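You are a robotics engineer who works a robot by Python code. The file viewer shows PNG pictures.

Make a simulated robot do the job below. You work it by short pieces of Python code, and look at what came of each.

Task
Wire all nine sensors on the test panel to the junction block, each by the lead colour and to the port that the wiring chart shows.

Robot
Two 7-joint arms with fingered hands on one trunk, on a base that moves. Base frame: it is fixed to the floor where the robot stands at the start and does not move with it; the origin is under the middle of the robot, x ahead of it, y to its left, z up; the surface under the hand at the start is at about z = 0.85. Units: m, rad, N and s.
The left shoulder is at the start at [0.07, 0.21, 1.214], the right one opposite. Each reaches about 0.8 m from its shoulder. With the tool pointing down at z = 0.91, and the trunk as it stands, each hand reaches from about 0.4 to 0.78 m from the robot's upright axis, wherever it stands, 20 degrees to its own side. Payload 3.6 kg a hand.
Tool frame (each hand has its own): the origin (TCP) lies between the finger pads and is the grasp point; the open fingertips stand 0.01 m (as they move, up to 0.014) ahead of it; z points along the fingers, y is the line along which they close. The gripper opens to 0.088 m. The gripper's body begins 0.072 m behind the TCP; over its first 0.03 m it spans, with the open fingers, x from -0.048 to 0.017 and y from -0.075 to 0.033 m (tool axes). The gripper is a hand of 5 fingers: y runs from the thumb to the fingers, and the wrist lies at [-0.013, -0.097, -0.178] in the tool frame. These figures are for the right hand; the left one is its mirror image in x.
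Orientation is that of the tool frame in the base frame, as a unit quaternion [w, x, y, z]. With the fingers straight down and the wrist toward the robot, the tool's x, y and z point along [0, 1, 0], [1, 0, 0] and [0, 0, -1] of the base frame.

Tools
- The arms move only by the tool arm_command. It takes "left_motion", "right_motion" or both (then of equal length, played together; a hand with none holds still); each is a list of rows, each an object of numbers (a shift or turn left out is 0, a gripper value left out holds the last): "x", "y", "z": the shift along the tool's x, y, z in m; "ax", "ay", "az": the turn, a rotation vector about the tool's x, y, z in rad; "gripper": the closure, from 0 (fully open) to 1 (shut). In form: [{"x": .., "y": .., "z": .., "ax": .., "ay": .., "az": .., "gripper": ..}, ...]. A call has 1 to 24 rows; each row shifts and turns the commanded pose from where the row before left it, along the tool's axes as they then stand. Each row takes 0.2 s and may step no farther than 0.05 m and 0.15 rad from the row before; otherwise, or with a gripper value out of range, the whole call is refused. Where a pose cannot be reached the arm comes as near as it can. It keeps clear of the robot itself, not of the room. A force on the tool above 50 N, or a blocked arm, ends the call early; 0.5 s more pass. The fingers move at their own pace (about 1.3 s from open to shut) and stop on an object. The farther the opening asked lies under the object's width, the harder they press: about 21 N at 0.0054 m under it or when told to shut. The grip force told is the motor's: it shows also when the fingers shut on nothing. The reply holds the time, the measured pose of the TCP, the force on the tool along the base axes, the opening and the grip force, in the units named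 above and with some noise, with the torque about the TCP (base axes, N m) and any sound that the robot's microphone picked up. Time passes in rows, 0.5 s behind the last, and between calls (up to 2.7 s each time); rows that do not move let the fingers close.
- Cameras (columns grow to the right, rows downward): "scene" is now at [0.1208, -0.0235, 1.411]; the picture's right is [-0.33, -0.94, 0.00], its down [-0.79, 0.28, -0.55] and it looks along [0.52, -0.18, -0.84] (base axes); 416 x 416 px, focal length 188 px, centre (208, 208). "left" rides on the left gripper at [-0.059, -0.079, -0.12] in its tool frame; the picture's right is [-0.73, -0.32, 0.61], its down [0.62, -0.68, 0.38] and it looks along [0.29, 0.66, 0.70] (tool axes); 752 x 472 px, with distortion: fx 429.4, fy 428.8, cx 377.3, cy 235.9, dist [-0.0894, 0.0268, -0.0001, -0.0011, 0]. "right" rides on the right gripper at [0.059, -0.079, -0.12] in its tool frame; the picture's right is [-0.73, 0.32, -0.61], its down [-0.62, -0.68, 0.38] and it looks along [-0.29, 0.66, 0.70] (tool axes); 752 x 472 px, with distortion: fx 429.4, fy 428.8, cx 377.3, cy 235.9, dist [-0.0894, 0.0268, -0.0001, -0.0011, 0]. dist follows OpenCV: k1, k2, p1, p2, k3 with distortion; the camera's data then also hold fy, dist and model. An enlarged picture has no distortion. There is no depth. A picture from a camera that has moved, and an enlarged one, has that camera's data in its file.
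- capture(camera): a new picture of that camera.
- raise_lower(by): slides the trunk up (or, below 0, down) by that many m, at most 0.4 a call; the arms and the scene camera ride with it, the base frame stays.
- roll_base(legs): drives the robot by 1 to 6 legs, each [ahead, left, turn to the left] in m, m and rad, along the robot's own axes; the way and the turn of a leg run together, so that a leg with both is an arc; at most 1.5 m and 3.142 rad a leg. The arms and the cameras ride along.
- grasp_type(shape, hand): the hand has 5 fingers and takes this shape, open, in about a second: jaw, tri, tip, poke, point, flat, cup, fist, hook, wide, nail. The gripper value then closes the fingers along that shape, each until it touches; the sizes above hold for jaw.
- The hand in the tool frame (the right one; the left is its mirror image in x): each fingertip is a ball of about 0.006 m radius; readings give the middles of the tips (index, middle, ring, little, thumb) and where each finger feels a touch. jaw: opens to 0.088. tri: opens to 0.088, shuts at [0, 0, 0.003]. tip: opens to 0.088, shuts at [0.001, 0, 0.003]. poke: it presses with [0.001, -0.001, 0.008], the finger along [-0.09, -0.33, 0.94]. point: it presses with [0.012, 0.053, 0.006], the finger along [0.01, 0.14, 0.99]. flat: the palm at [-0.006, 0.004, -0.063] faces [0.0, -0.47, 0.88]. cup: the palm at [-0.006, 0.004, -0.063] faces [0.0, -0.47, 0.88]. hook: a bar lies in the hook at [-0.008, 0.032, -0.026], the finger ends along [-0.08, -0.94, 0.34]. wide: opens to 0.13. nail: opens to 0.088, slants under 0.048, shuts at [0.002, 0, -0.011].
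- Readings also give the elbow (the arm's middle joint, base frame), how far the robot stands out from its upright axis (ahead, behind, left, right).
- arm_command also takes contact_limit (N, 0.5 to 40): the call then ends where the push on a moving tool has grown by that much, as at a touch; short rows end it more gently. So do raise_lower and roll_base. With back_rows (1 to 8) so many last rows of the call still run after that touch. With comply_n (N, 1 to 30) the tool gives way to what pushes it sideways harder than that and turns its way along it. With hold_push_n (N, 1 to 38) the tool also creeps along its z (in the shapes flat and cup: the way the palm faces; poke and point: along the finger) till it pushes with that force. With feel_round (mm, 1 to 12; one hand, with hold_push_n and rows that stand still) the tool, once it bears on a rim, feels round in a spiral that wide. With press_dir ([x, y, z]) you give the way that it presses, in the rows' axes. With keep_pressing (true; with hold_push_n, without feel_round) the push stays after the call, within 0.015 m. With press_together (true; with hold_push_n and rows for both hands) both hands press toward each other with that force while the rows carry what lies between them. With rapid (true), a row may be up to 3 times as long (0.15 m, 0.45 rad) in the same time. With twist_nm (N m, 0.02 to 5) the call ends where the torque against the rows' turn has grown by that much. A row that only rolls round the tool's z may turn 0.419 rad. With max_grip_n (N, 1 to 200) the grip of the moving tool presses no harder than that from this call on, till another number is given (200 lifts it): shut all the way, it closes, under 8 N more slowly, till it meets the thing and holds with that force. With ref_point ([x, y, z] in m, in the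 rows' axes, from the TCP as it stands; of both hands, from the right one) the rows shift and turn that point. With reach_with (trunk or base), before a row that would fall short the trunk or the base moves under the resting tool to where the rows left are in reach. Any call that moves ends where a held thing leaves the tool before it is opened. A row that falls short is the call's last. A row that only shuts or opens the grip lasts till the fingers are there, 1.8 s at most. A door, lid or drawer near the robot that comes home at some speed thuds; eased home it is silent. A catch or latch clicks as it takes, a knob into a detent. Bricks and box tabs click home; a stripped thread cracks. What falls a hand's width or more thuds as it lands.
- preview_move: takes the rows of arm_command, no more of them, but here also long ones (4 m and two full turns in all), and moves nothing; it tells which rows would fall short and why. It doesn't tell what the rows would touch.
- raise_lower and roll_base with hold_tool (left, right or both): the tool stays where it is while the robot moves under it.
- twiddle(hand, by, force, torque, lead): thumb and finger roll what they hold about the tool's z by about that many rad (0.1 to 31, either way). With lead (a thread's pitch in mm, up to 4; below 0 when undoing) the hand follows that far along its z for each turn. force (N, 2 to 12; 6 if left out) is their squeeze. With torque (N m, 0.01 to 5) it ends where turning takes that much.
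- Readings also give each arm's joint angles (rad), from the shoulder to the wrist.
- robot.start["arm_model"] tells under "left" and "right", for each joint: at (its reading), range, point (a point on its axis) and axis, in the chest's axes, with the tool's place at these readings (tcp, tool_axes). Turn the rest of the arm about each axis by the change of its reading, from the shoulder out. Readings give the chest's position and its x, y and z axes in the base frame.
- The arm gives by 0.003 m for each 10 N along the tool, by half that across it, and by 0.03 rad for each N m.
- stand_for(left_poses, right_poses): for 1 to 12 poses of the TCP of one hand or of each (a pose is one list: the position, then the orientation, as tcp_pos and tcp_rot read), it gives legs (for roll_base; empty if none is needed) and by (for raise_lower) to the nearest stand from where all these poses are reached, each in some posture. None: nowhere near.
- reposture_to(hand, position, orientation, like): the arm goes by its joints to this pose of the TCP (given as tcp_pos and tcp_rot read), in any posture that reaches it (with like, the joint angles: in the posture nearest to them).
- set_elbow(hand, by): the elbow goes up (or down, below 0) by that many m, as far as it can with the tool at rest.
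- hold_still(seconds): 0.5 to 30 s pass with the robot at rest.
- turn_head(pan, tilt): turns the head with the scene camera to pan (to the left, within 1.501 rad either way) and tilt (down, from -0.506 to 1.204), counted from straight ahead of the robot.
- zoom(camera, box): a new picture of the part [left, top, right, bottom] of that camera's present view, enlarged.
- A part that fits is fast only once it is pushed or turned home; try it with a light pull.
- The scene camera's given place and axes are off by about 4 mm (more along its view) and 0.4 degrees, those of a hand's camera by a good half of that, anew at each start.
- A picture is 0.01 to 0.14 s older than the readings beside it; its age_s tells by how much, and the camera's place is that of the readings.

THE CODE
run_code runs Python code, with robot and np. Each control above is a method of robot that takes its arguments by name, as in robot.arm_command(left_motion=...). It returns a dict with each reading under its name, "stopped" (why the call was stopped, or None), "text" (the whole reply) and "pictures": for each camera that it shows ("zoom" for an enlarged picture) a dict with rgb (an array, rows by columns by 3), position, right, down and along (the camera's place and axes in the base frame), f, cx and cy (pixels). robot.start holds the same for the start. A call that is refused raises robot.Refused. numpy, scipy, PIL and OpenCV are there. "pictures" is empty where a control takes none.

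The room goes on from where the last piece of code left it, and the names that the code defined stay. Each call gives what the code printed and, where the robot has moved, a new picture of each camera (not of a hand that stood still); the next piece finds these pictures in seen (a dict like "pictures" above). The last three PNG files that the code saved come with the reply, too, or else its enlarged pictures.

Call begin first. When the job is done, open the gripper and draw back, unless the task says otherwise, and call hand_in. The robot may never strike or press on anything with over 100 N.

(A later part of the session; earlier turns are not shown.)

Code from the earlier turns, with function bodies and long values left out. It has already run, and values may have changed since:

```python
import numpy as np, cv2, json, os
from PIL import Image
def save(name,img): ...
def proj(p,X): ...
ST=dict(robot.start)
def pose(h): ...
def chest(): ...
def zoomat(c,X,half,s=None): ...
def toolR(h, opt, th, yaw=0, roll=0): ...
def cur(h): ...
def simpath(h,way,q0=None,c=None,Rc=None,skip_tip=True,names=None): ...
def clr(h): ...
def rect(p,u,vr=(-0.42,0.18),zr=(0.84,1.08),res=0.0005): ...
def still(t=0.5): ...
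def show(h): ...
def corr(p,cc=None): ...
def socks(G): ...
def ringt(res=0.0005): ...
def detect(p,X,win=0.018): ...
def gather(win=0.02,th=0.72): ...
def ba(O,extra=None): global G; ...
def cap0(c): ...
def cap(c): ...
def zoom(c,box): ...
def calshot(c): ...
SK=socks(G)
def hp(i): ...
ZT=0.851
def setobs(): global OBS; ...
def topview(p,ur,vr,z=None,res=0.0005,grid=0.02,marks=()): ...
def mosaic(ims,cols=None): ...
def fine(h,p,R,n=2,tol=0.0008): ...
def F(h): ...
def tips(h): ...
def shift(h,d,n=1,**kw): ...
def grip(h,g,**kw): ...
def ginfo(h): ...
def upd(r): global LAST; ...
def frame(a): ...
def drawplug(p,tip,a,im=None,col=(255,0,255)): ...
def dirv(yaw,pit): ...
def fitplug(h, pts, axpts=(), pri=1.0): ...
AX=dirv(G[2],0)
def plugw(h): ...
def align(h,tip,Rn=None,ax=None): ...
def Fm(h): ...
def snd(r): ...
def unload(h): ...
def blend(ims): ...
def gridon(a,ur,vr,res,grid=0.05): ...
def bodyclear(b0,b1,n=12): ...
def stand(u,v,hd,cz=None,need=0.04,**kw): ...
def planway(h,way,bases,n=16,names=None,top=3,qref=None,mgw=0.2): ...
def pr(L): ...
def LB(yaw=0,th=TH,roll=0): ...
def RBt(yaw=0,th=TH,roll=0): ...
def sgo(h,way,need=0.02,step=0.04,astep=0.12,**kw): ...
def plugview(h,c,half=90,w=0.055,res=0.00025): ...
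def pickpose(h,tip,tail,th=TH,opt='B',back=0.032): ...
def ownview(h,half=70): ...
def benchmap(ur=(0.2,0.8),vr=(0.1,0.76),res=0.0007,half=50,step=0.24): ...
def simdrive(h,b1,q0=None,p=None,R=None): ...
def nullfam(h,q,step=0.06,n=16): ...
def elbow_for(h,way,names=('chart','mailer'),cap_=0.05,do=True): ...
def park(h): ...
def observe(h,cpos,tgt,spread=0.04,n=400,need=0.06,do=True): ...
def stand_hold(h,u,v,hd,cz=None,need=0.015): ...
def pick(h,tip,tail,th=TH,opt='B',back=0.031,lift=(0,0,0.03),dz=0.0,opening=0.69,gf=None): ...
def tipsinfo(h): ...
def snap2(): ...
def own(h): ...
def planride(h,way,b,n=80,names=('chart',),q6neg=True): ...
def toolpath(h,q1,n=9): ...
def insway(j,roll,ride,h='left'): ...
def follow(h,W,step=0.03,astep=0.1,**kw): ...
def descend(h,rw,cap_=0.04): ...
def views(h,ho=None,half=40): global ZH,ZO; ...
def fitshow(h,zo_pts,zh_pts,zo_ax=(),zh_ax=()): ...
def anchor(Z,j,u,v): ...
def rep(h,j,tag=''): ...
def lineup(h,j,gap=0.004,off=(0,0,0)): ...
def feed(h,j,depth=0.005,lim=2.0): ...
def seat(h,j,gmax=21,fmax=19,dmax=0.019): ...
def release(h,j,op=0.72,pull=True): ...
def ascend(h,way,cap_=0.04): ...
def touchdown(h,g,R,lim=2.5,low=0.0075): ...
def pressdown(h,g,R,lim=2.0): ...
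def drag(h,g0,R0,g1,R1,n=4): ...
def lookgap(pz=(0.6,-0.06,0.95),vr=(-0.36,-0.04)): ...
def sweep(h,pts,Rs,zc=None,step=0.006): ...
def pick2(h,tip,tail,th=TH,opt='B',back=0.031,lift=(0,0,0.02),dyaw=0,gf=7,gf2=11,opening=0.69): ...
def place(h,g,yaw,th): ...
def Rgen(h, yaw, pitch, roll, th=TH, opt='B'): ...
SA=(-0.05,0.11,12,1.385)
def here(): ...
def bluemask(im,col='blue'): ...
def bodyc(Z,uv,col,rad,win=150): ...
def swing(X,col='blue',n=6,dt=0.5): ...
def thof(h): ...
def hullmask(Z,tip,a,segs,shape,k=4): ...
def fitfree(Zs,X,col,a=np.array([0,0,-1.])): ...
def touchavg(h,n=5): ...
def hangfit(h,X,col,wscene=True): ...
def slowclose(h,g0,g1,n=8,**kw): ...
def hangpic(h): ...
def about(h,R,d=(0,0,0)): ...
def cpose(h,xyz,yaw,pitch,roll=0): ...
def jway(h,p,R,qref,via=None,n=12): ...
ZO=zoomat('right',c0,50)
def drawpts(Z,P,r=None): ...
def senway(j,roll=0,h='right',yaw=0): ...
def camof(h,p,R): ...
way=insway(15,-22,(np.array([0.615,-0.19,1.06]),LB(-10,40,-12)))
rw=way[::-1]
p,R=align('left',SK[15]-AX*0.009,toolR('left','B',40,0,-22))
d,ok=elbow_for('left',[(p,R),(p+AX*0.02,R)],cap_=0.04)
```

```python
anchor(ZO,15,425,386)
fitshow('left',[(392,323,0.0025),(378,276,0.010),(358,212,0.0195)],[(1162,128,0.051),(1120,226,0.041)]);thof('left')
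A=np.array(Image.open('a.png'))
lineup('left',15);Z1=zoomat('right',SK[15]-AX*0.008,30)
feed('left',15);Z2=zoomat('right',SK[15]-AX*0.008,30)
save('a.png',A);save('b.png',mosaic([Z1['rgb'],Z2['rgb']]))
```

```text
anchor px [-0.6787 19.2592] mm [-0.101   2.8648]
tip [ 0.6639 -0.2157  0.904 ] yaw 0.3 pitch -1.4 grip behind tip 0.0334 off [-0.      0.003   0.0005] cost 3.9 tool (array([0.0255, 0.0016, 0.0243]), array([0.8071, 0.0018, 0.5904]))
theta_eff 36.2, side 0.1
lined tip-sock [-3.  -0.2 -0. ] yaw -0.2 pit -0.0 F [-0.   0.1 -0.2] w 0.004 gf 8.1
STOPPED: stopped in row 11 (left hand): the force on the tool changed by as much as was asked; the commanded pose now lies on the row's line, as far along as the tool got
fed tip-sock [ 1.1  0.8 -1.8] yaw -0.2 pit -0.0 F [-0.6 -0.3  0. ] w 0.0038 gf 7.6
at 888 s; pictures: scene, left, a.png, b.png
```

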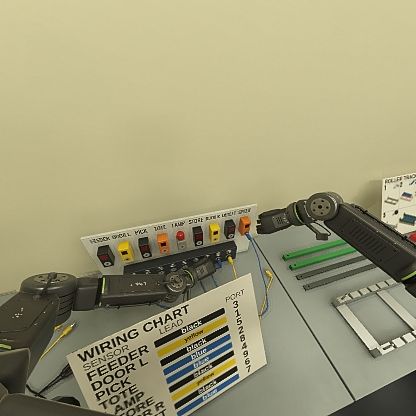

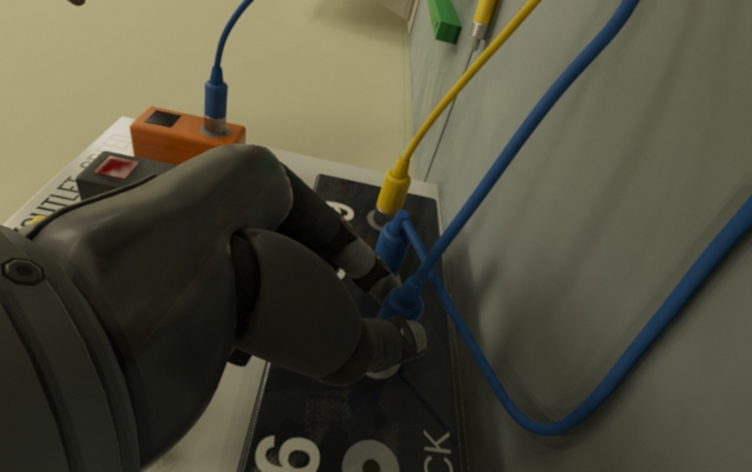

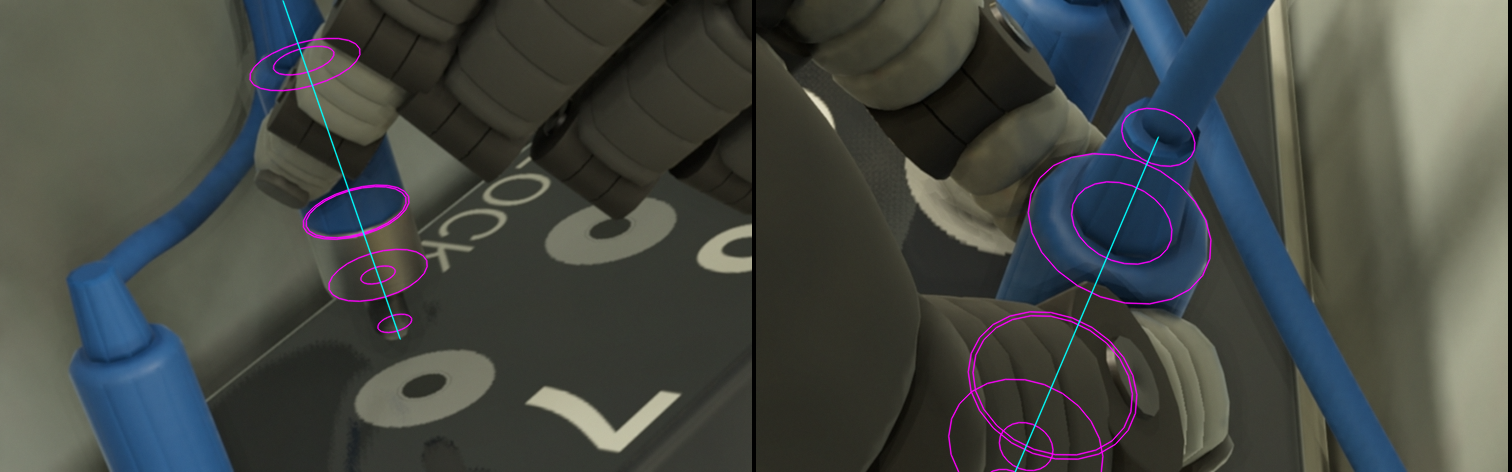

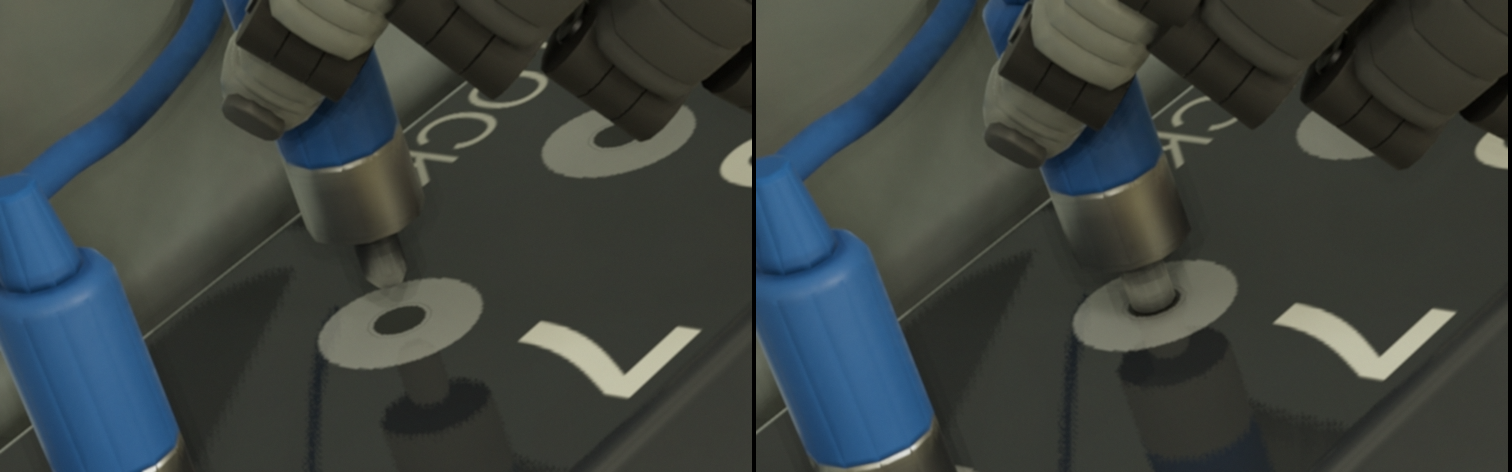

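```python
feed('left',15,depth=0.004,lim=3.0);Z1=zoomat('right',SK[15]-AX*0.008,30)
t,a=plugw('left');ok=False
if (t-SK[15])@AX>0.002 and abs(Fm('left')).max()<3: ok=seat('left',15)
print(ok);Z2=zoomat('right',SK[15]-AX*0.008,30);save('a.png',mosaic([Z1['rgb'],Z2['rgb']]))
```

```text
STOPPED: stopped in row 4 (left hand): the force on the tool changed by as much as was asked; the commanded pose now lies on the row's line, as far along as the tool got
fed tip-sock [ 3.9 -0.1  0.1] yaw -0.2 pit -0.0 F [-1.7 -1.1  0. ] w 0.0039 gf 7.5
[] tip-sock [ 4.4 -0.1  0.6] yaw -0.2 pit -0.0 F [-2.4 -0.8  0.6] w 0.0048 gf 20.8
[] tip-sock [ 4.4  0.3 -1.1] yaw -0.1 pit 0.0 F [-4.4 -0.9 -0.1] w 0.0037 gf 21.0
[] tip-sock [ 5.7 -0.6 -0.2] yaw -0.2 pit -0.1 F [-6.  -0.6  0.3] w 0.0037 gf 21.4
[] tip-sock [ 5.2 -2.4 -0.4] yaw -0.2 pit -0.1 F [-6.4 -0.1  0.5] w 0.0037 gf 21.1
[] tip-sock [ 7.7 -1.7 -1.9] yaw -0.2 pit -0.1 F [-7.6  0.   0.4] w 0.0037 gf 21.4
[] tip-sock [ 7.8 -0.4 -1.4] yaw -0.3 pit -0.3 F [-10.3  -0.4   0.1] w 0.0037 gf 21.1
[] tip-sock [ 8.7 -2.2  0.2] yaw -0.3 pit -0.3 F [-11.8  -0.9  -0.4] w 0.0032 gf 21.6
['heard: snap'] tip-sock [12.2 -1.4 -0.5] yaw -0.4 pit -0.2 F [-8.3 -1.1 -0.2] w 0.0034 gf 20.8
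True
at 900 s; pictures: scene, left, a.png
```

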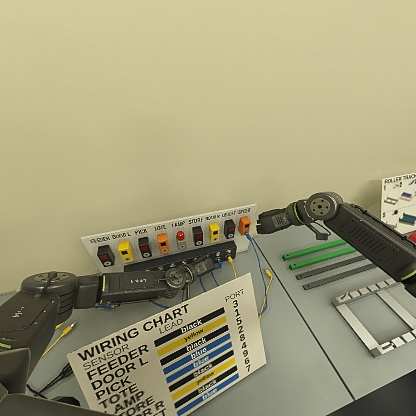

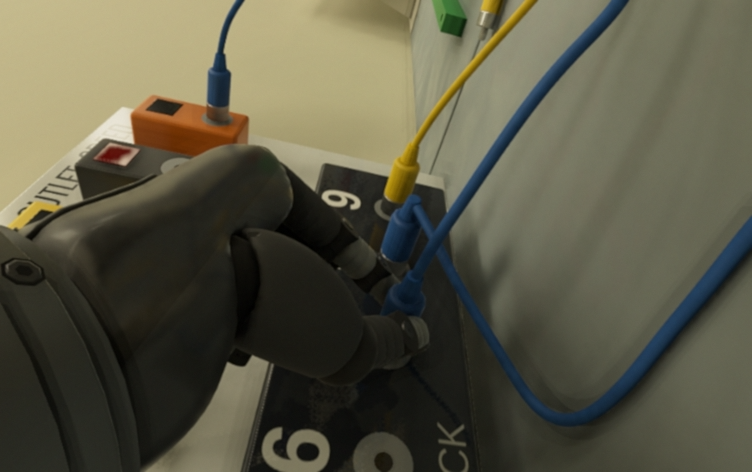

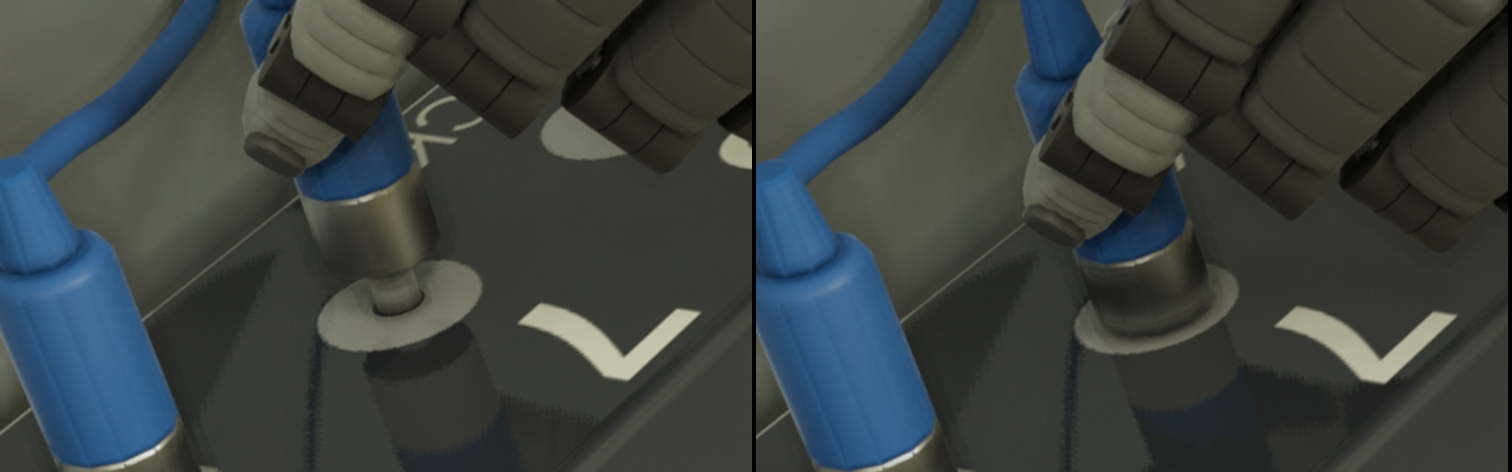

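```python
release('left',15)
ascend('left',[way[2],way[3],(np.array([0.6,-0.16,1.2]),LB(-15,40,-5))])
Z2=zoomat('right',SK[15]-AX*0.02,70);Z3=cap('left')
save('a.png',mosaic([Z2['rgb'],Z3['rgb']]))
```

```text
pull tip-sock [ 9.1  0.5 -1.3] yaw -0.0 pit 0.0 F [ 2.5 -1.   0.2] w 0.0031 gf 21.0
HOLDS
[]
elbow: now d 0.032 mg 0.21 ok True; best dz 0.000 d 0.032 mg 0.21 ok True
left at [ 0.6309 -0.2001  0.9589] err 0.0013 0.006 F [-0.2333  0.2135  0.4   ] elbow [0.5382 0.2088 1.2128]
   q [ 1.068  0.771 -1.796  1.784 -0.459 -0.4    0.944] clr {'chart': (0.062, 14), 'sens': (0.034, 24), 'block': (0.033, 17)}
elbow: now d 0.032 mg 0.21 ok True; best dz 0.000 d 0.032 mg 0.21 ok True
left at [ 0.6134 -0.1896  1.061 ] err 0.0020 0.005 F [ 0.9034 -0.1838  0.3   ] elbow [0.5609 0.2179 1.3036]
   q [ 1.48   0.841 -2.007  2.11  -0.026 -0.6    0.759] clr {'chart': (0.031, 31), 'sens': (0.054, 17)}
elbow: now d 0.027 mg 0.21 ok True; best dz 0.000 d 0.027 mg 0.21 ok True
left at [ 0.5986 -0.1608  1.2018] err 0.0024 0.007 F [-0.3207  0.1649  0.4   ] elbow [0.5291 0.2438 1.4435]
   q [ 2.203  0.883 -2.267  2.313  0.716 -0.508  0.407] clr {}
at 912 s; pictures: scene, left, a.png
```

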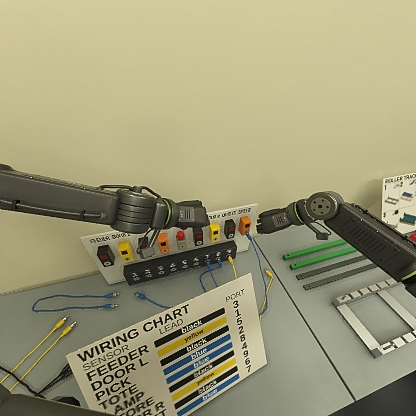

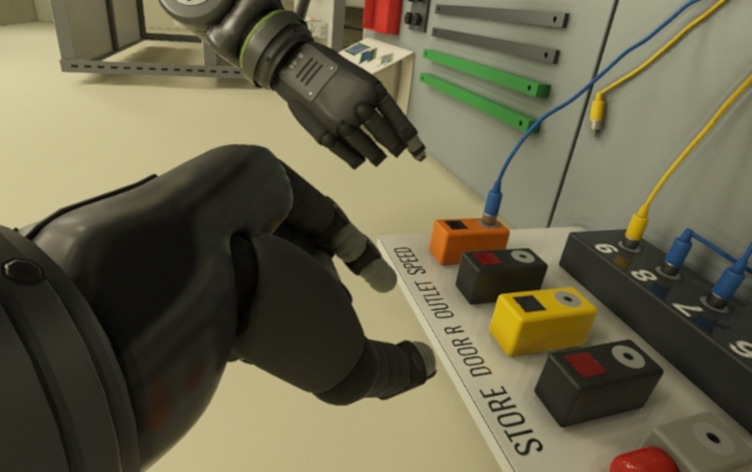

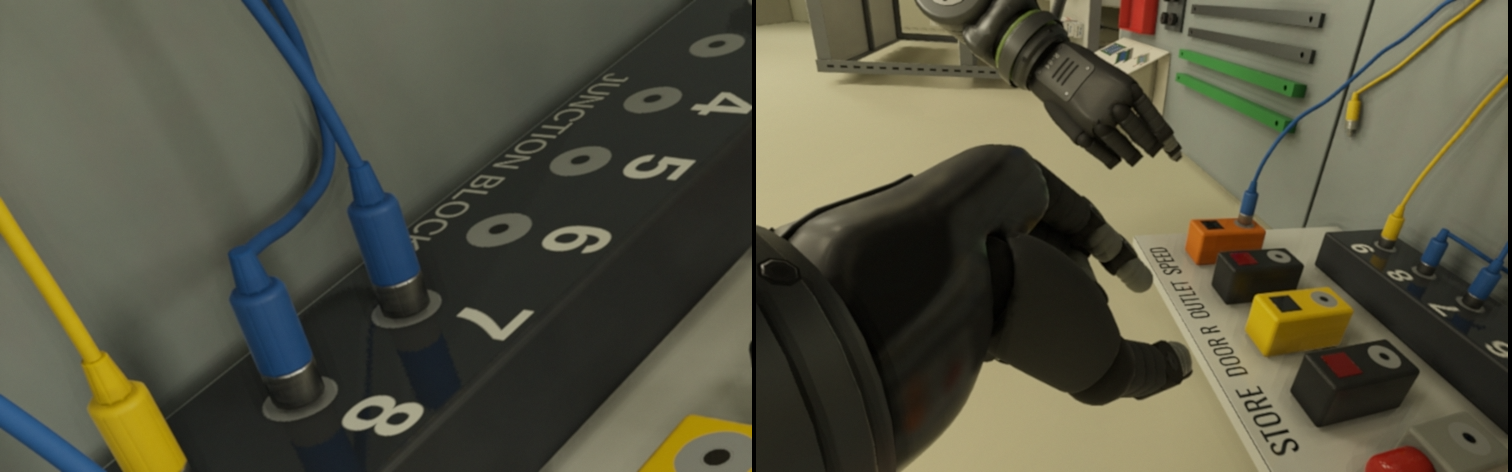

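```python
S=cap('scene');Z=zoomat('scene',[0.56,-0.36,0.9],70,S)
Zl=zoomat('left',[0.575,-0.448,ZT+0.007],45)
save('a.png',mosaic([Z['rgb'],Zl['rgb']]))
Zs=zoomat('scene',[0.575,-0.448,ZT],35,S)
save('b.png',mosaic([topview(Zs,(0.52,0.63),(-0.5,-0.39),res=0.00025,grid=0.01),topview(Zl,(0.52,0.63),(-0.5,-0.39),res=0.00025,grid=0.01)]))
```

```text
at 912 s; pictures: a.png, b.png
```

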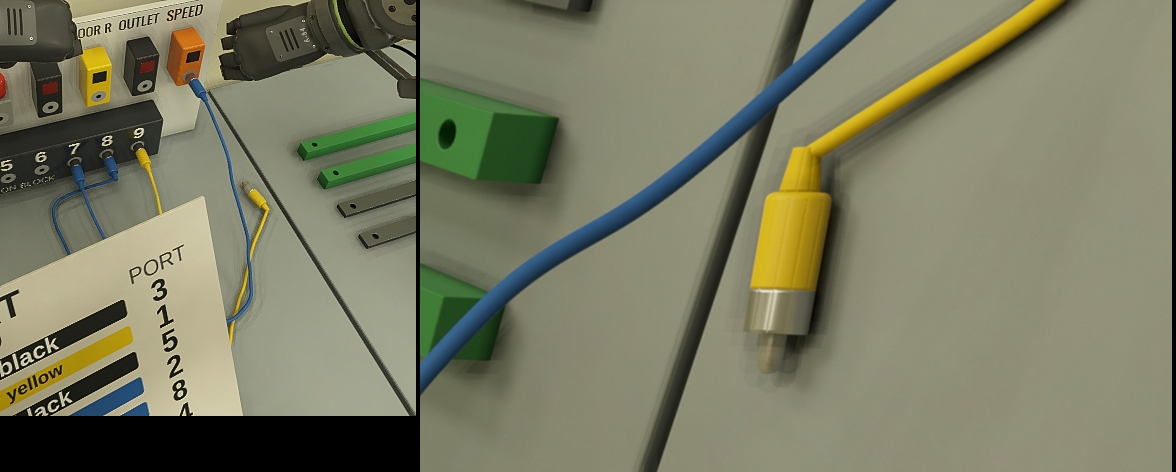

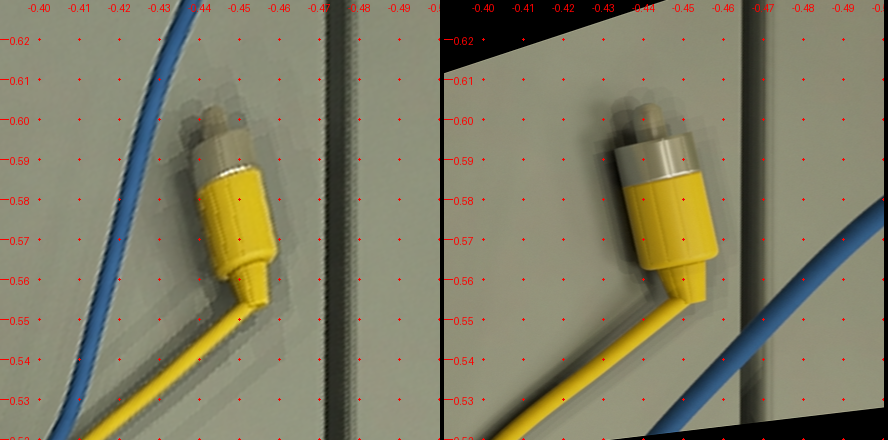

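```python
Rp=toolR('right','B',40,12,0)
w=[(np.array([0.575,-0.455,1.10]),Rp),(np.array([0.572,-0.452,0.93]),Rp)]
elbow_for('right',w+[(np.array([0.572,-0.45,0.86]),Rp)]);sgo('right',w,step=0.03)
save('a.png',plugview('right',[0.578,-0.448,ZT+0.007],w=0.05));tipsinfo('right')
```

```text
elbow: now d 0.122 mg 0.07 ok True; best dz -0.012 d 0.122 mg 0.08 ok True
right at [ 0.5724 -0.4538  1.1022] err 0.0036 0.005 F [ 0.7378  0.5251 -0.3   ] elbow [ 0.1964 -0.532   1.2308]
right at [ 0.5746 -0.4542  0.9285] err 0.0037 0.003 F [-0.0198  0.4468  0.1   ] elbow [ 0.227  -0.4792  1.1674]
   q [ 0.85   0.552 -0.97   0.85   1.962 -1.21  -2.588] clr {}
w 0.0279 gf 0.1 idx [ 0.5718 -0.4359  0.9251] th [ 0.5816 -0.4739  0.9278] touch [None, None] F [-0.1  0.1 -0. ]
at 915 s; pictures: scene, right, a.png
```

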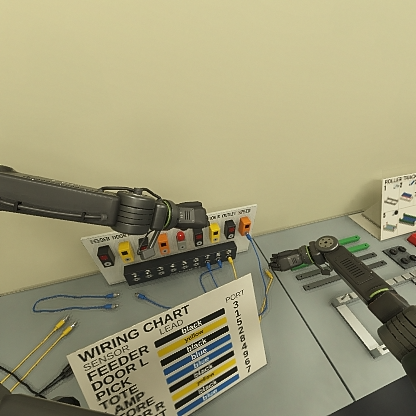

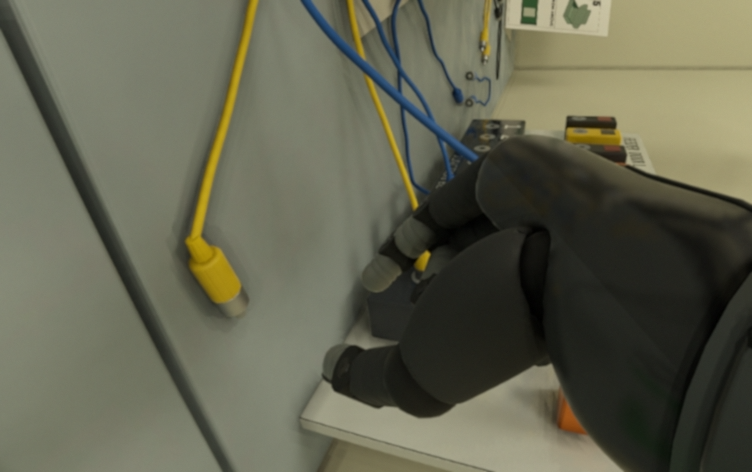

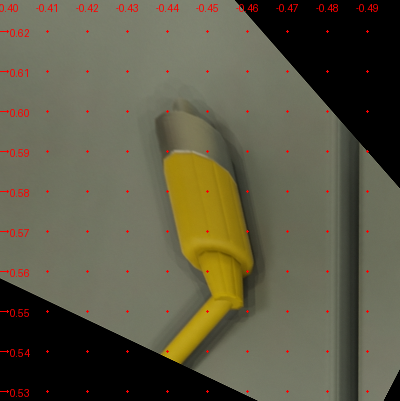

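```python
ok=pick2('right',(0.603,-0.4428),(0.5528,-0.4548));show('right')
save('a.png',drawplug(own('right'),*plugw('right')))
```

```text
elbow: now d 0.174 mg 0.02 ok False; best dz 0.000 d 0.174 mg 0.02 ok False
w 0.0244 gf 0.1 idx [ 0.5692 -0.4291  0.8568] th [ 0.5764 -0.4668  0.8578] touch [array([ 0.5718, -0.4264,  0.8493]), array([ 0.5796, -0.4686,  0.8508])] F [-0.1 -0.4  1.3]
w 0.0045 gf 7.3 idx [ 0.5712 -0.4377  0.8577] th [ 0.5764 -0.4584  0.8586] touch [array([ 0.5729, -0.4395,  0.8558]), array([ 0.5756, -0.4542,  0.8585])] F [-0.1  0.6  2.7]
w 0.0043 gf 5.1 idx [ 0.5688 -0.4391  0.8805] th [ 0.5731 -0.4591  0.8812] touch [array([ 0.5704, -0.4423,  0.8802]), array([ 0.5731, -0.4554,  0.8806])] F [ 0.2 -0.6  0. ]
HELD
   q [ 0.82   0.445 -0.918  0.649  1.93  -1.243 -2.745] clr {'bench': (0.027, 17)}
at 927 s; pictures: scene, right, a.png
```

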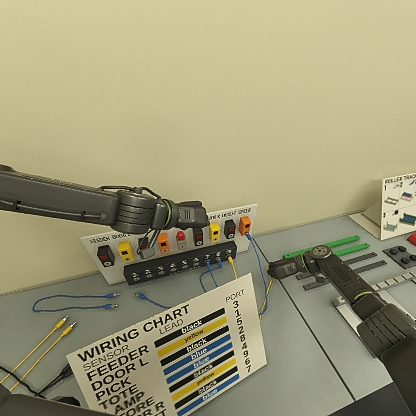

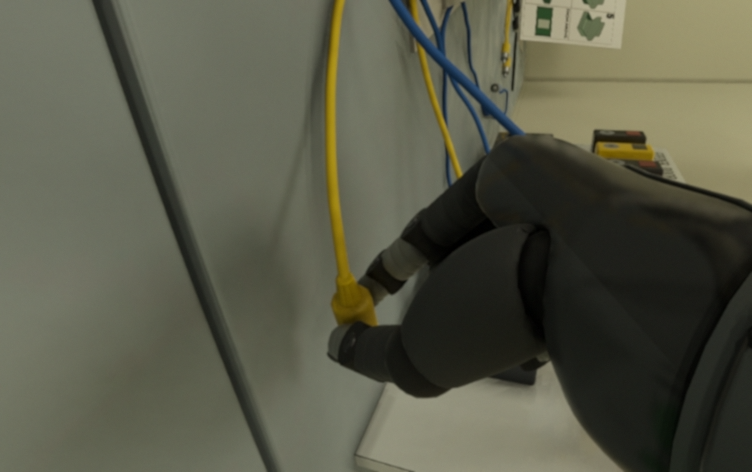

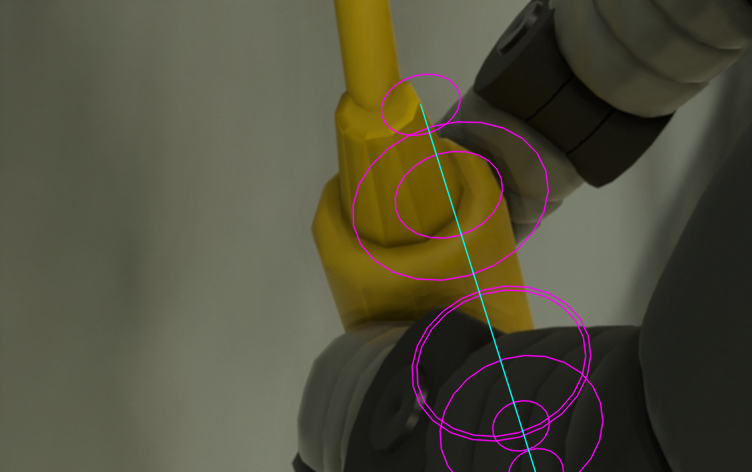

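```python
PLO=(np.array([0.615,-0.075,1.125]),LB(0,40,0))
print(proj(camof('left',*PLO),SK[6]))
w=[(np.array([0.615,-0.075,1.2]),LB(0,40,0)),PLO];elbow_for('left',w);sgo('left',w,step=0.03)
wayR=senway(6,-10)
w=[(np.array([0.575,-0.455,0.98]),Rp),(np.array([0.585,-0.44,1.09]),toolR('right','B',40,5,-5))]
sgo('right',w,step=0.015,astep=0.05);still();tipsinfo('right')
print(simpath('right',wayR[::-1]))
```

```text
[419.2206 166.9008]
elbow: now d 0.062 mg 0.08 ok True; best dz 0.000 d 0.062 mg 0.08 ok True
left at [ 0.6162 -0.0759  1.1989] err 0.0019 0.009 F [0.5432 0.8746 0.    ] elbow [0.5019 0.3099 1.4041]
left at [ 0.6159 -0.0747  1.1257] err 0.0012 0.003 F [-0.9611 -0.535   0.1   ] elbow [0.5191 0.3012 1.3636]
   q [ 1.848  1.143 -2.149  2.421  0.457 -0.817  0.408] clr {'chart': (0.063, 31)}
right at [ 0.5738 -0.4558  0.9823] err 0.0027 0.007 F [ 0.6504  0.4764 -0.1   ] elbow [ 0.2099 -0.4926  1.169 ]
right at [ 0.5867 -0.4391  1.0889] err 0.0022 0.004 F [-0.5927  0.2424  0.3   ] elbow [ 0.1952 -0.522   1.2084]
   q [ 0.941  0.745 -0.862  1.442  1.742 -1.178 -1.95 ] clr {}
w 0.0032 gf 5.1 idx [ 0.5874 -0.4306  1.0847] th [ 0.5888 -0.4509  1.0862] touch [array([ 0.5884, -0.4341,  1.085 ]), array([ 0.5878, -0.4471,  1.0869])] F [ 0.1 -0.2 -0.4]
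{'err': np.float64(0.0), 'mg': 0.27, 'cl': {'chart': 0.04, 'panel': 0.054, 'sens': 0.012}, 'q': array([ 0.9571,  0.3465, -1.1415,  1.4515,  1.1972, -0.9093, -1.4217]), 'mincl': 0.012}
at 936 s; pictures: scene, right, left
```

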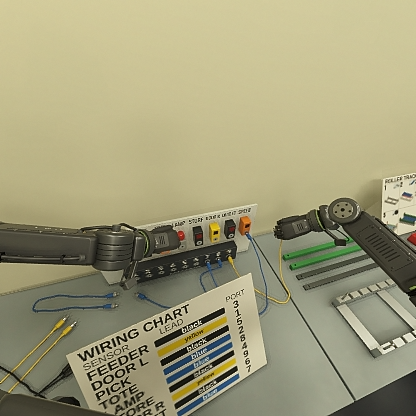

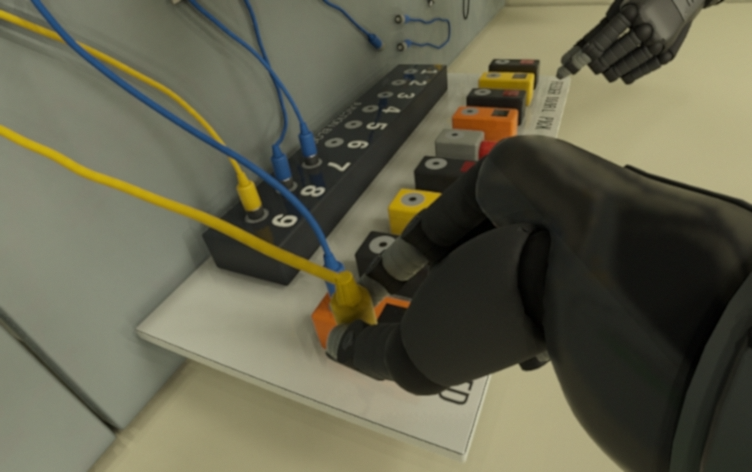

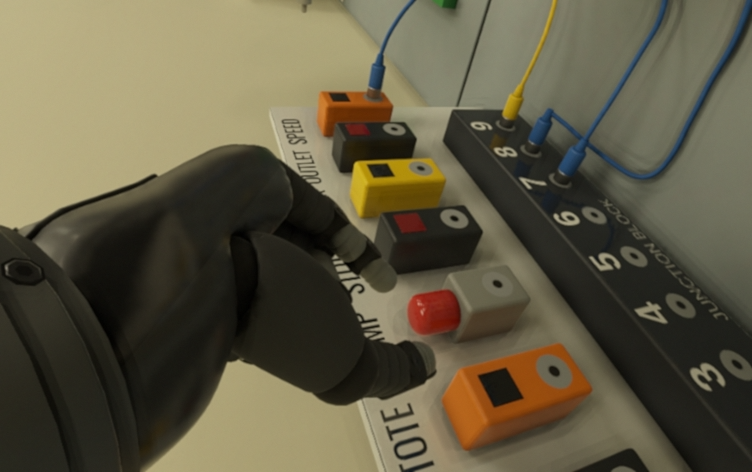

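```python
elbow_for('right',wayR[::-1])
sgo('right',[(np.array([0.6,-0.34,1.10]),toolR('right','B',40,0,-10))],step=0.012);still();tipsinfo('right')
sgo('right',[wayR[2]],step=0.012);still();tipsinfo('right')
sgo('right',[wayR[1]],step=0.012);still(1);tipsinfo('right')
views('right',half=30)
```

```text
elbow: now d 0.040 mg 0.28 ok True; best dz 0.010 d 0.040 mg 0.33 ok True
right at [ 0.5995 -0.3408  1.1011] err 0.0015 0.004 F [-0.563  -0.4278 -1.    ] elbow [ 0.2193 -0.5076  1.2053]
   q [ 0.986  0.667 -1.     1.723  1.407 -1.047 -1.473] clr {}
w 0.0032 gf 4.9 idx [ 0.6008 -0.3331  1.0965] th [ 0.6005 -0.3532  1.0996] touch [array([ 0.6013, -0.3372,  1.0965]), array([ 0.6009, -0.3496,  1.1   ])] F [ 0.1 -0.   0.2]
right at [ 0.6041 -0.2458  1.1027] err 0.0023 0.002 F [ 0.0099 -0.2234  0.    ] elbow [ 0.2599 -0.4779  1.1963]
   q [ 1.007  0.496 -1.086  1.808  1.175 -1.066 -1.187] clr {'chart': (0.061, 31), 'sens': (0.069, 16)}
w 0.0032 gf 4.7 idx [ 0.6072 -0.2376  1.0994] th [ 0.6069 -0.2578  1.1027] touch [array([ 0.6079, -0.2409,  1.0999]), array([ 0.6067, -0.2544,  1.1027])] F [ 0.3 -0.4 -0.2]
right at [ 0.6304 -0.2482  1.0241] err 0.0026 0.012 F [ 0.1657 -0.7089  0.3   ] elbow [ 0.2644 -0.4537  1.1692]
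   q [ 0.92   0.422 -1.141  1.595  1.143 -0.927 -1.346] clr {'chart': (0.039, 30), 'sens': (0.036, 24)}
w 0.0032 gf 4.8 idx [ 0.6319 -0.2405  1.0191] th [ 0.6316 -0.2606  1.0226] touch [array([ 0.6325, -0.2443,  1.0198]), array([ 0.6318, -0.2558,  1.0226])] F [-0.2  0.1 -0.2]
pred ZO tip [350.414  319.4961] collar [380.257 212.104] ZH exit [1156.5108  131.4687] base [1185.6805  221.0282]
at 944 s; pictures: scene, right, a.png
```

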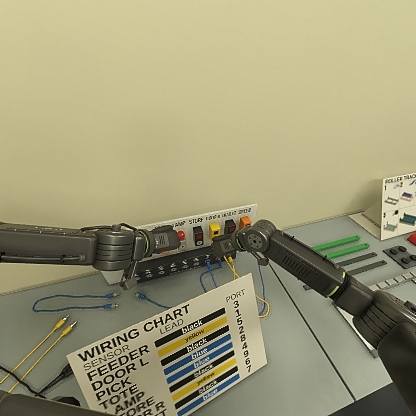

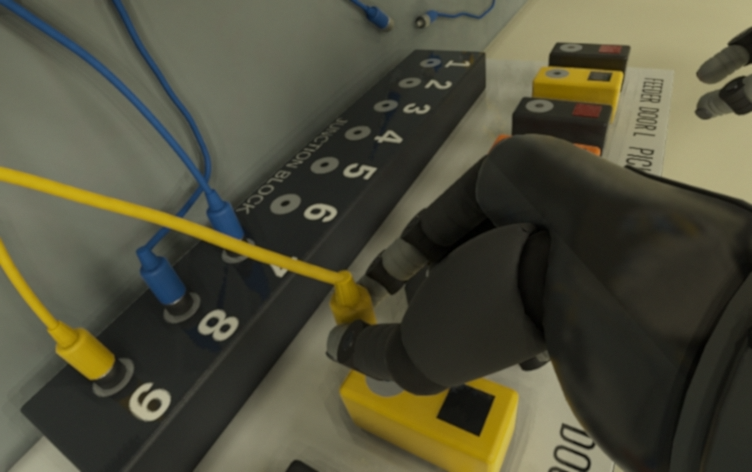

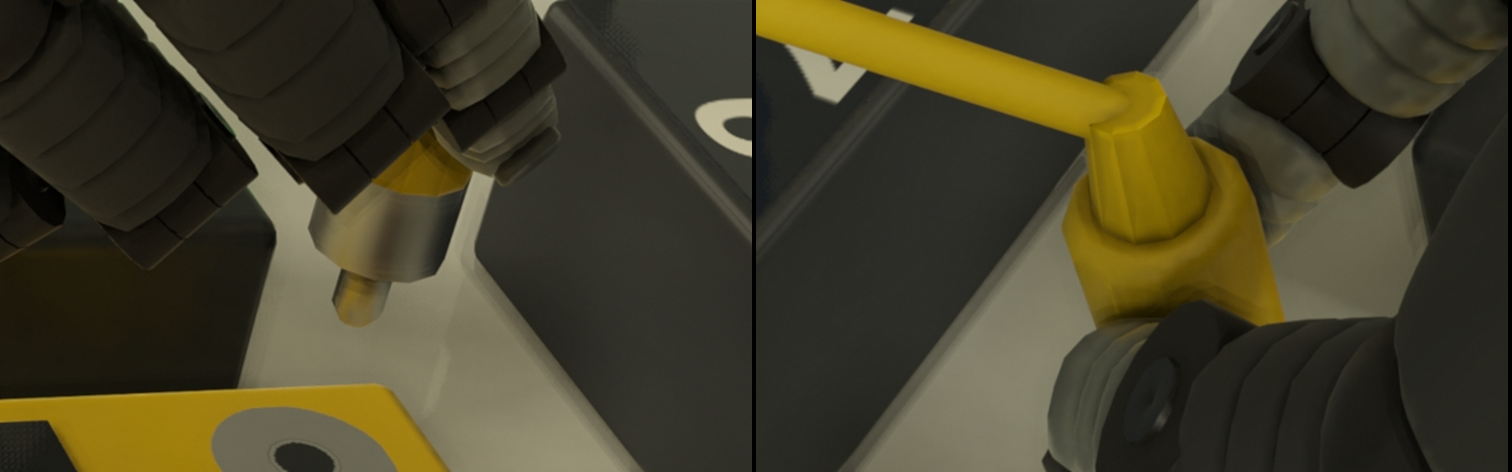

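```python
anchor(ZO,6,304,460)
fitshow('right',[(357,305,0.0025),(376,248,0.010)],[(1126,103,0.051),(1153,206,0.041)]);thof('right')
A=np.array(Image.open('a.png'))
lineup('right',6);Z1=zoomat('left',SK[6]-AX*0.008,30)
feed('right',6,depth=0.004,lim=2.5);Z2=zoomat('left',SK[6]-AX*0.008,30)
save('a.png',A);save('b.png',mosaic([Z1['rgb'],Z2['rgb']]))
```

```text
anchor px [-6.2081  1.881 ] mm [-0.6634  0.201 ]
tip [ 0.6629 -0.2517  1.02  ] yaw -3.2 pitch 0.9 grip behind tip 0.0311 off [-0.0001 -0.0006  0.0013] cost 1.0 tool (array([-0.0219, -0.0026,  0.0241]), array([-0.7702, -0.0593,  0.635 ]))
theta_eff 39.5, side -3.4
lined tip-sock [-3.8  0.3 -0.8] yaw -0.2 pit -0.3 F [-0.1 -0.2 -0.2] w 0.0033 gf 5.0
fed tip-sock [ 2.2  0.2 -1.5] yaw -0.2 pit -0.3 F [-2.  -0.  -0.6] w 0.0037 gf 6.6
at 950 s; pictures: scene, right, a.png, b.png
```

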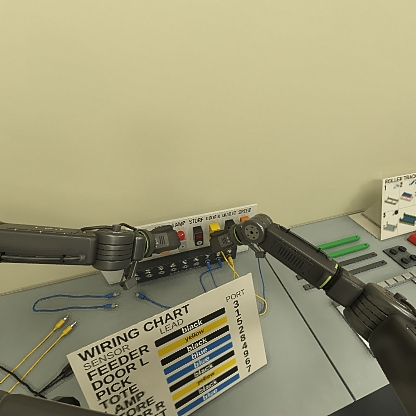

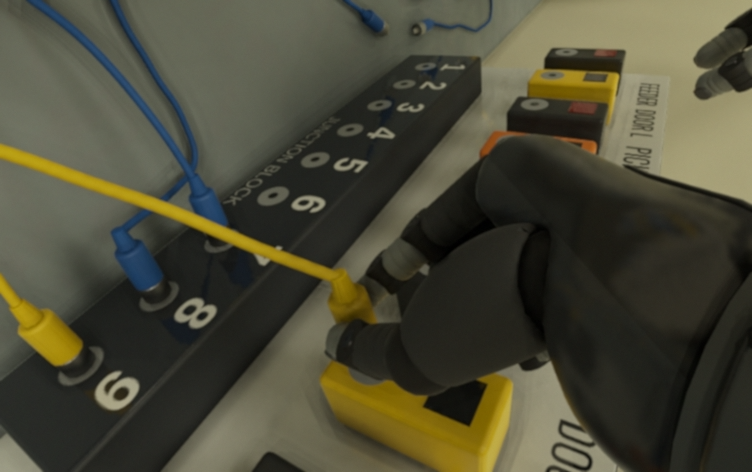

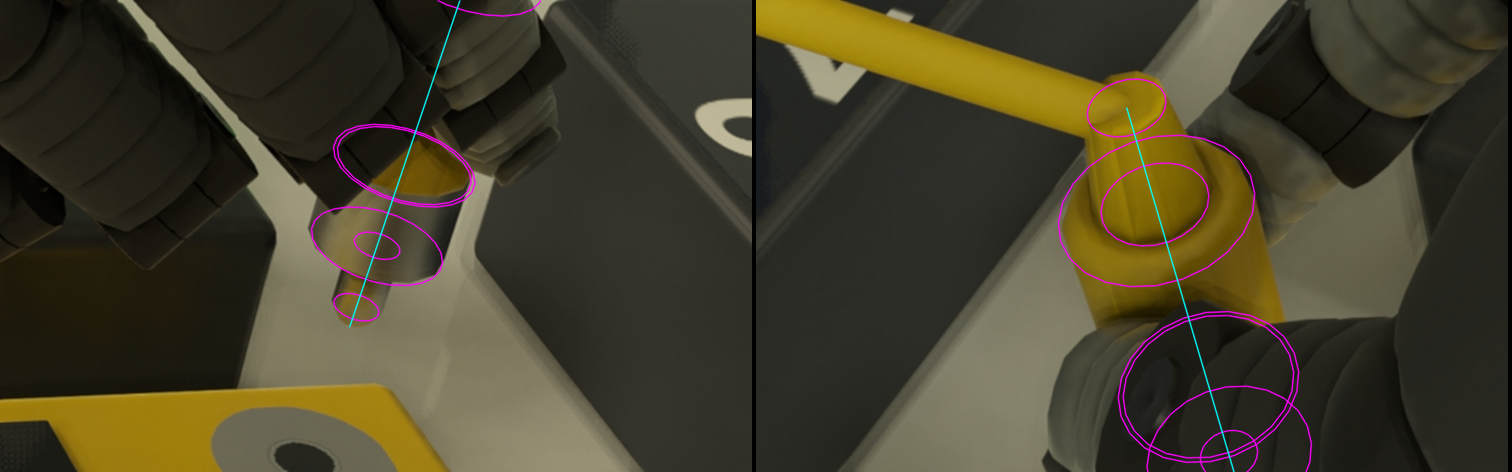

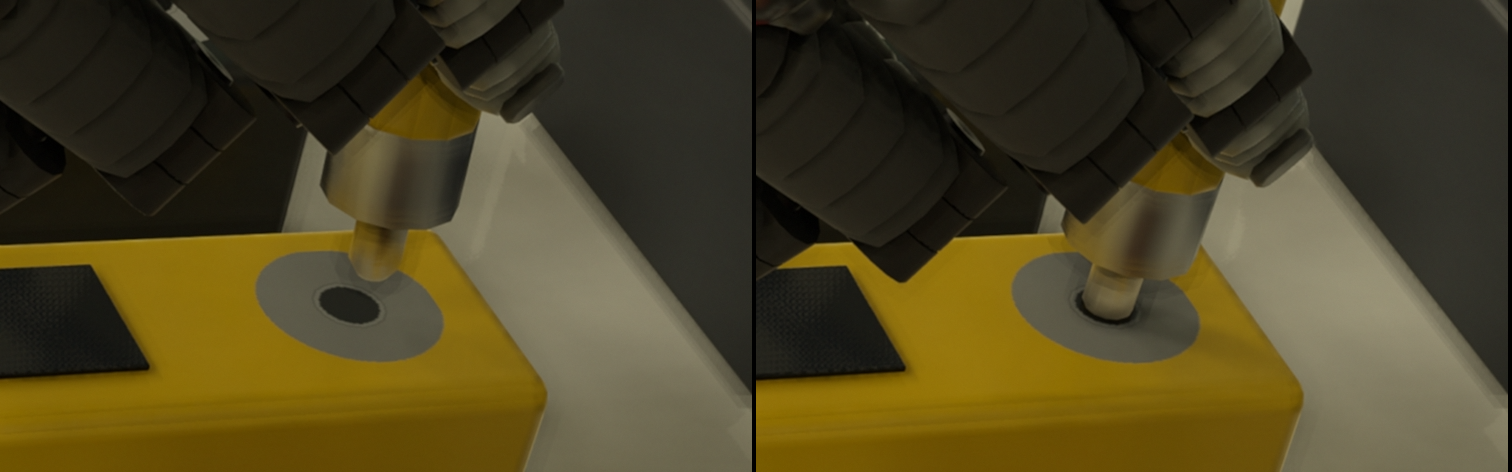

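```python
ok=seat('right',6);print(ok);Z1=zoomat('left',SK[6]-AX*0.008,35)
if ok:
    release('right',6)
    sgo('right',[(SK[6]+[-0.07,-0.03,0.12],toolR('right','B',40,0,-10))],step=0.02)
Z2=zoomat('left',SK[6]-AX*0.015,60);save('a.png',mosaic([Z1['rgb'],Z2['rgb']]))
```

```text
[] tip-sock [ 3.3  1.3 -0.9] yaw -0.2 pit -0.1 F [-3.2  0.2 -0.4] w 0.0025 gf 20.1
[] tip-sock [ 3.   1.7 -0.4] yaw -0.2 pit -0.1 F [-4.2  0.3 -0.2] w 0.0025 gf 20.9
[] tip-sock [ 5.6  1.9 -0.6] yaw -0.2 pit -0.1 F [-6.   0.2 -0.2] w 0.0025 gf 20.8
[] tip-sock [ 6.4  1.3 -1. ] yaw -0.2 pit -0.4 F [-8.7 -0.3 -0.6] w 0.0024 gf 20.3
[] tip-sock [ 7.   0.1 -1.5] yaw -0.1 pit -0.2 F [-10.1   0.7  -0.3] w 0.0024 gf 20.7
[] tip-sock [ 5.9  1.  -0.1] yaw -0.1 pit -0.2 F [-11.8  -0.   -0.1] w 0.0024 gf 20.9
['heard: snap'] tip-sock [ 8.8  0.4 -1. ] yaw -0.2 pit -0.1 F [-7.9 -1.1  0.1] w 0.0027 gf 21.6
True
pull tip-sock [ 8.6 -0.7 -2.1] yaw -0.4 pit -0.1 F [ 2.3 -2.7 -0.3] w 0.0025 gf 21.0
HOLDS
[]
right at [ 0.6058 -0.2762  1.1448] err 0.0008 0.011 F [0.0775 0.272  0.1   ] elbow [ 0.2572 -0.4935  1.2196]
   q [ 1.08   0.553 -1.038  1.808  1.299 -1.11  -1.234] clr {}
at 966 s; pictures: scene, right, a.png
```

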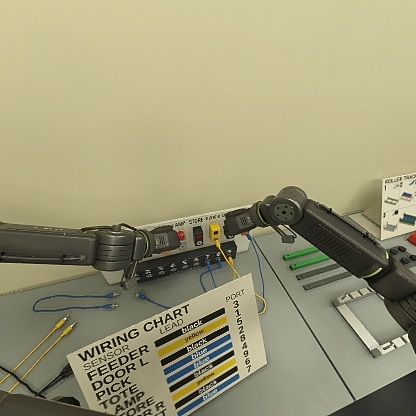

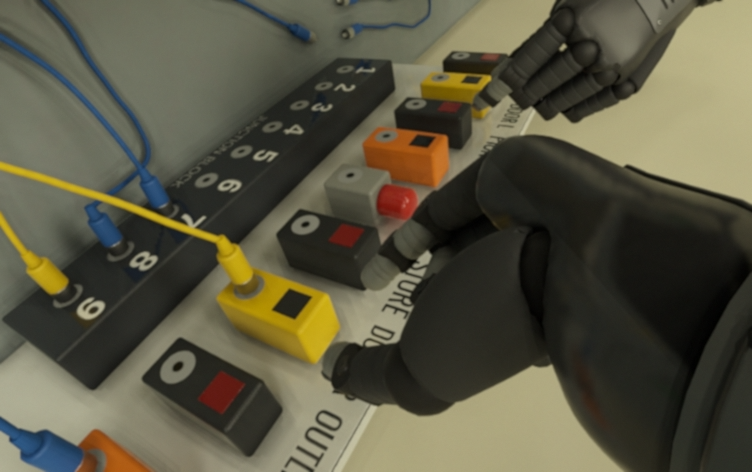

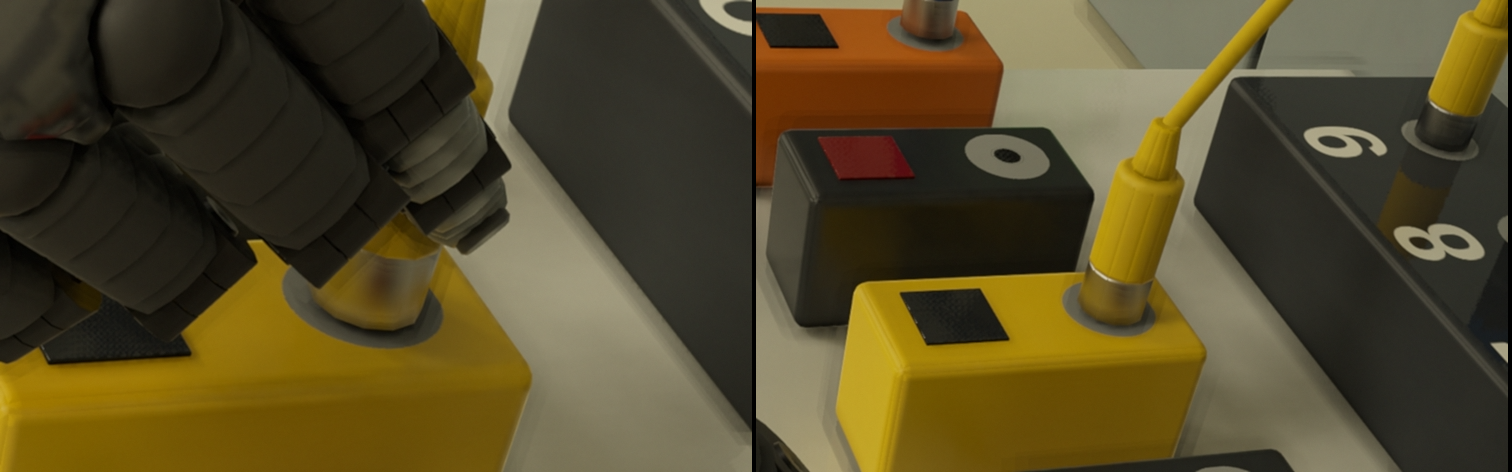

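```python
def upcarry():
    for h in('left','right'):
        p,R=pose(h)
        if p[2]<1.24: sgo(h,[(np.array([min(p[0],0.61),p[1],1.26]),R)],step=0.04)
    dz=min(1.385-chest()[0][2],ST['trunk travel left (down, up)'][1]-0.002)
    if dz>0.004: upd(robot.raise_lower(by=float(dz)))
upcarry()
pl,Rl=cpose('left',(0.54,0.18,-0.05),5,10);W,s,dist=jway('left',pl,Rl,[1.3,0.9,-1.3,2.1,0.7,-0.8,-0.2]);assert s['mincl']>0.04;follow('left',W,step=0.04,astep=0.12)
pr_,Rr_=cpose('right',(0.52,-0.22,-0.05),15,10);W,s,dist=jway('right',pr_,Rr_,cur('right'));assert s['mincl']>0.04;follow('right',W,step=0.04,astep=0.12)
stand(*SA)
upd(robot.turn_head(pan=0.45,tilt=0.8))
```

```text
left at [ 0.6099 -0.0731  1.2596] err 0.0016 0.005 F [ 0.0486 -0.0874  0.1   ] elbow [0.4916 0.3156 1.4158]
   q [ 2.26   1.171 -2.023  2.435  1.119 -0.915  0.112] clr {}
right at [ 0.6063 -0.2734  1.2595] err 0.0029 0.005 F [-0.3883 -0.3305  0.4   ] elbow [ 0.2806 -0.4997  1.3015]
   q [ 1.386  0.546 -1.07   1.77   1.508 -1.204 -1.141] clr {}
left q1 [ 1.3852  1.1274 -1.1012  2.0952  1.3521 -0.8809 -0.7636] sim {'err': np.float64(0.0001), 'mg': 0.1, 'cl': {}, 'q': array([ 2.1976,  1.1237, -2.0594,  2.0953,  1.4752, -0.5274, -0.6765]), 'mincl': 0.079} score 0.079 hands 0.17..0.20 zmin 1.31
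left at [ 0.6836 -0.1074  1.332 ] err 0.0026
   q [ 2.175  1.131 -2.021  2.112  1.45  -0.55  -0.654] clr {}
right q1 [ 1.1323  1.213  -0.803   1.9376  1.9408 -0.9911 -1.5214] sim {'err': np.float64(0.0), 'mg': 0.23, 'cl': {}, 'q': array([ 1.0915,  1.1981, -0.7496,  1.9375,  1.9218, -1.0116, -1.5122]), 'mincl': 0.168} score 0.110 hands 0.20..0.40 zmin 1.31
right at [ 0.4954 -0.4588  1.3317] err 0.0034
   q [ 1.093  1.213 -0.747  1.965  1.913 -1.007 -1.485] clr {}
base [-0.0552  0.1045 11.9686] chest [-0.059   0.1126  1.3825]
stand [-0.0552  0.1045 11.9686] 1.3825 clear (0.083, 'wall')
at 982 s; pictures: scene, right, left
```

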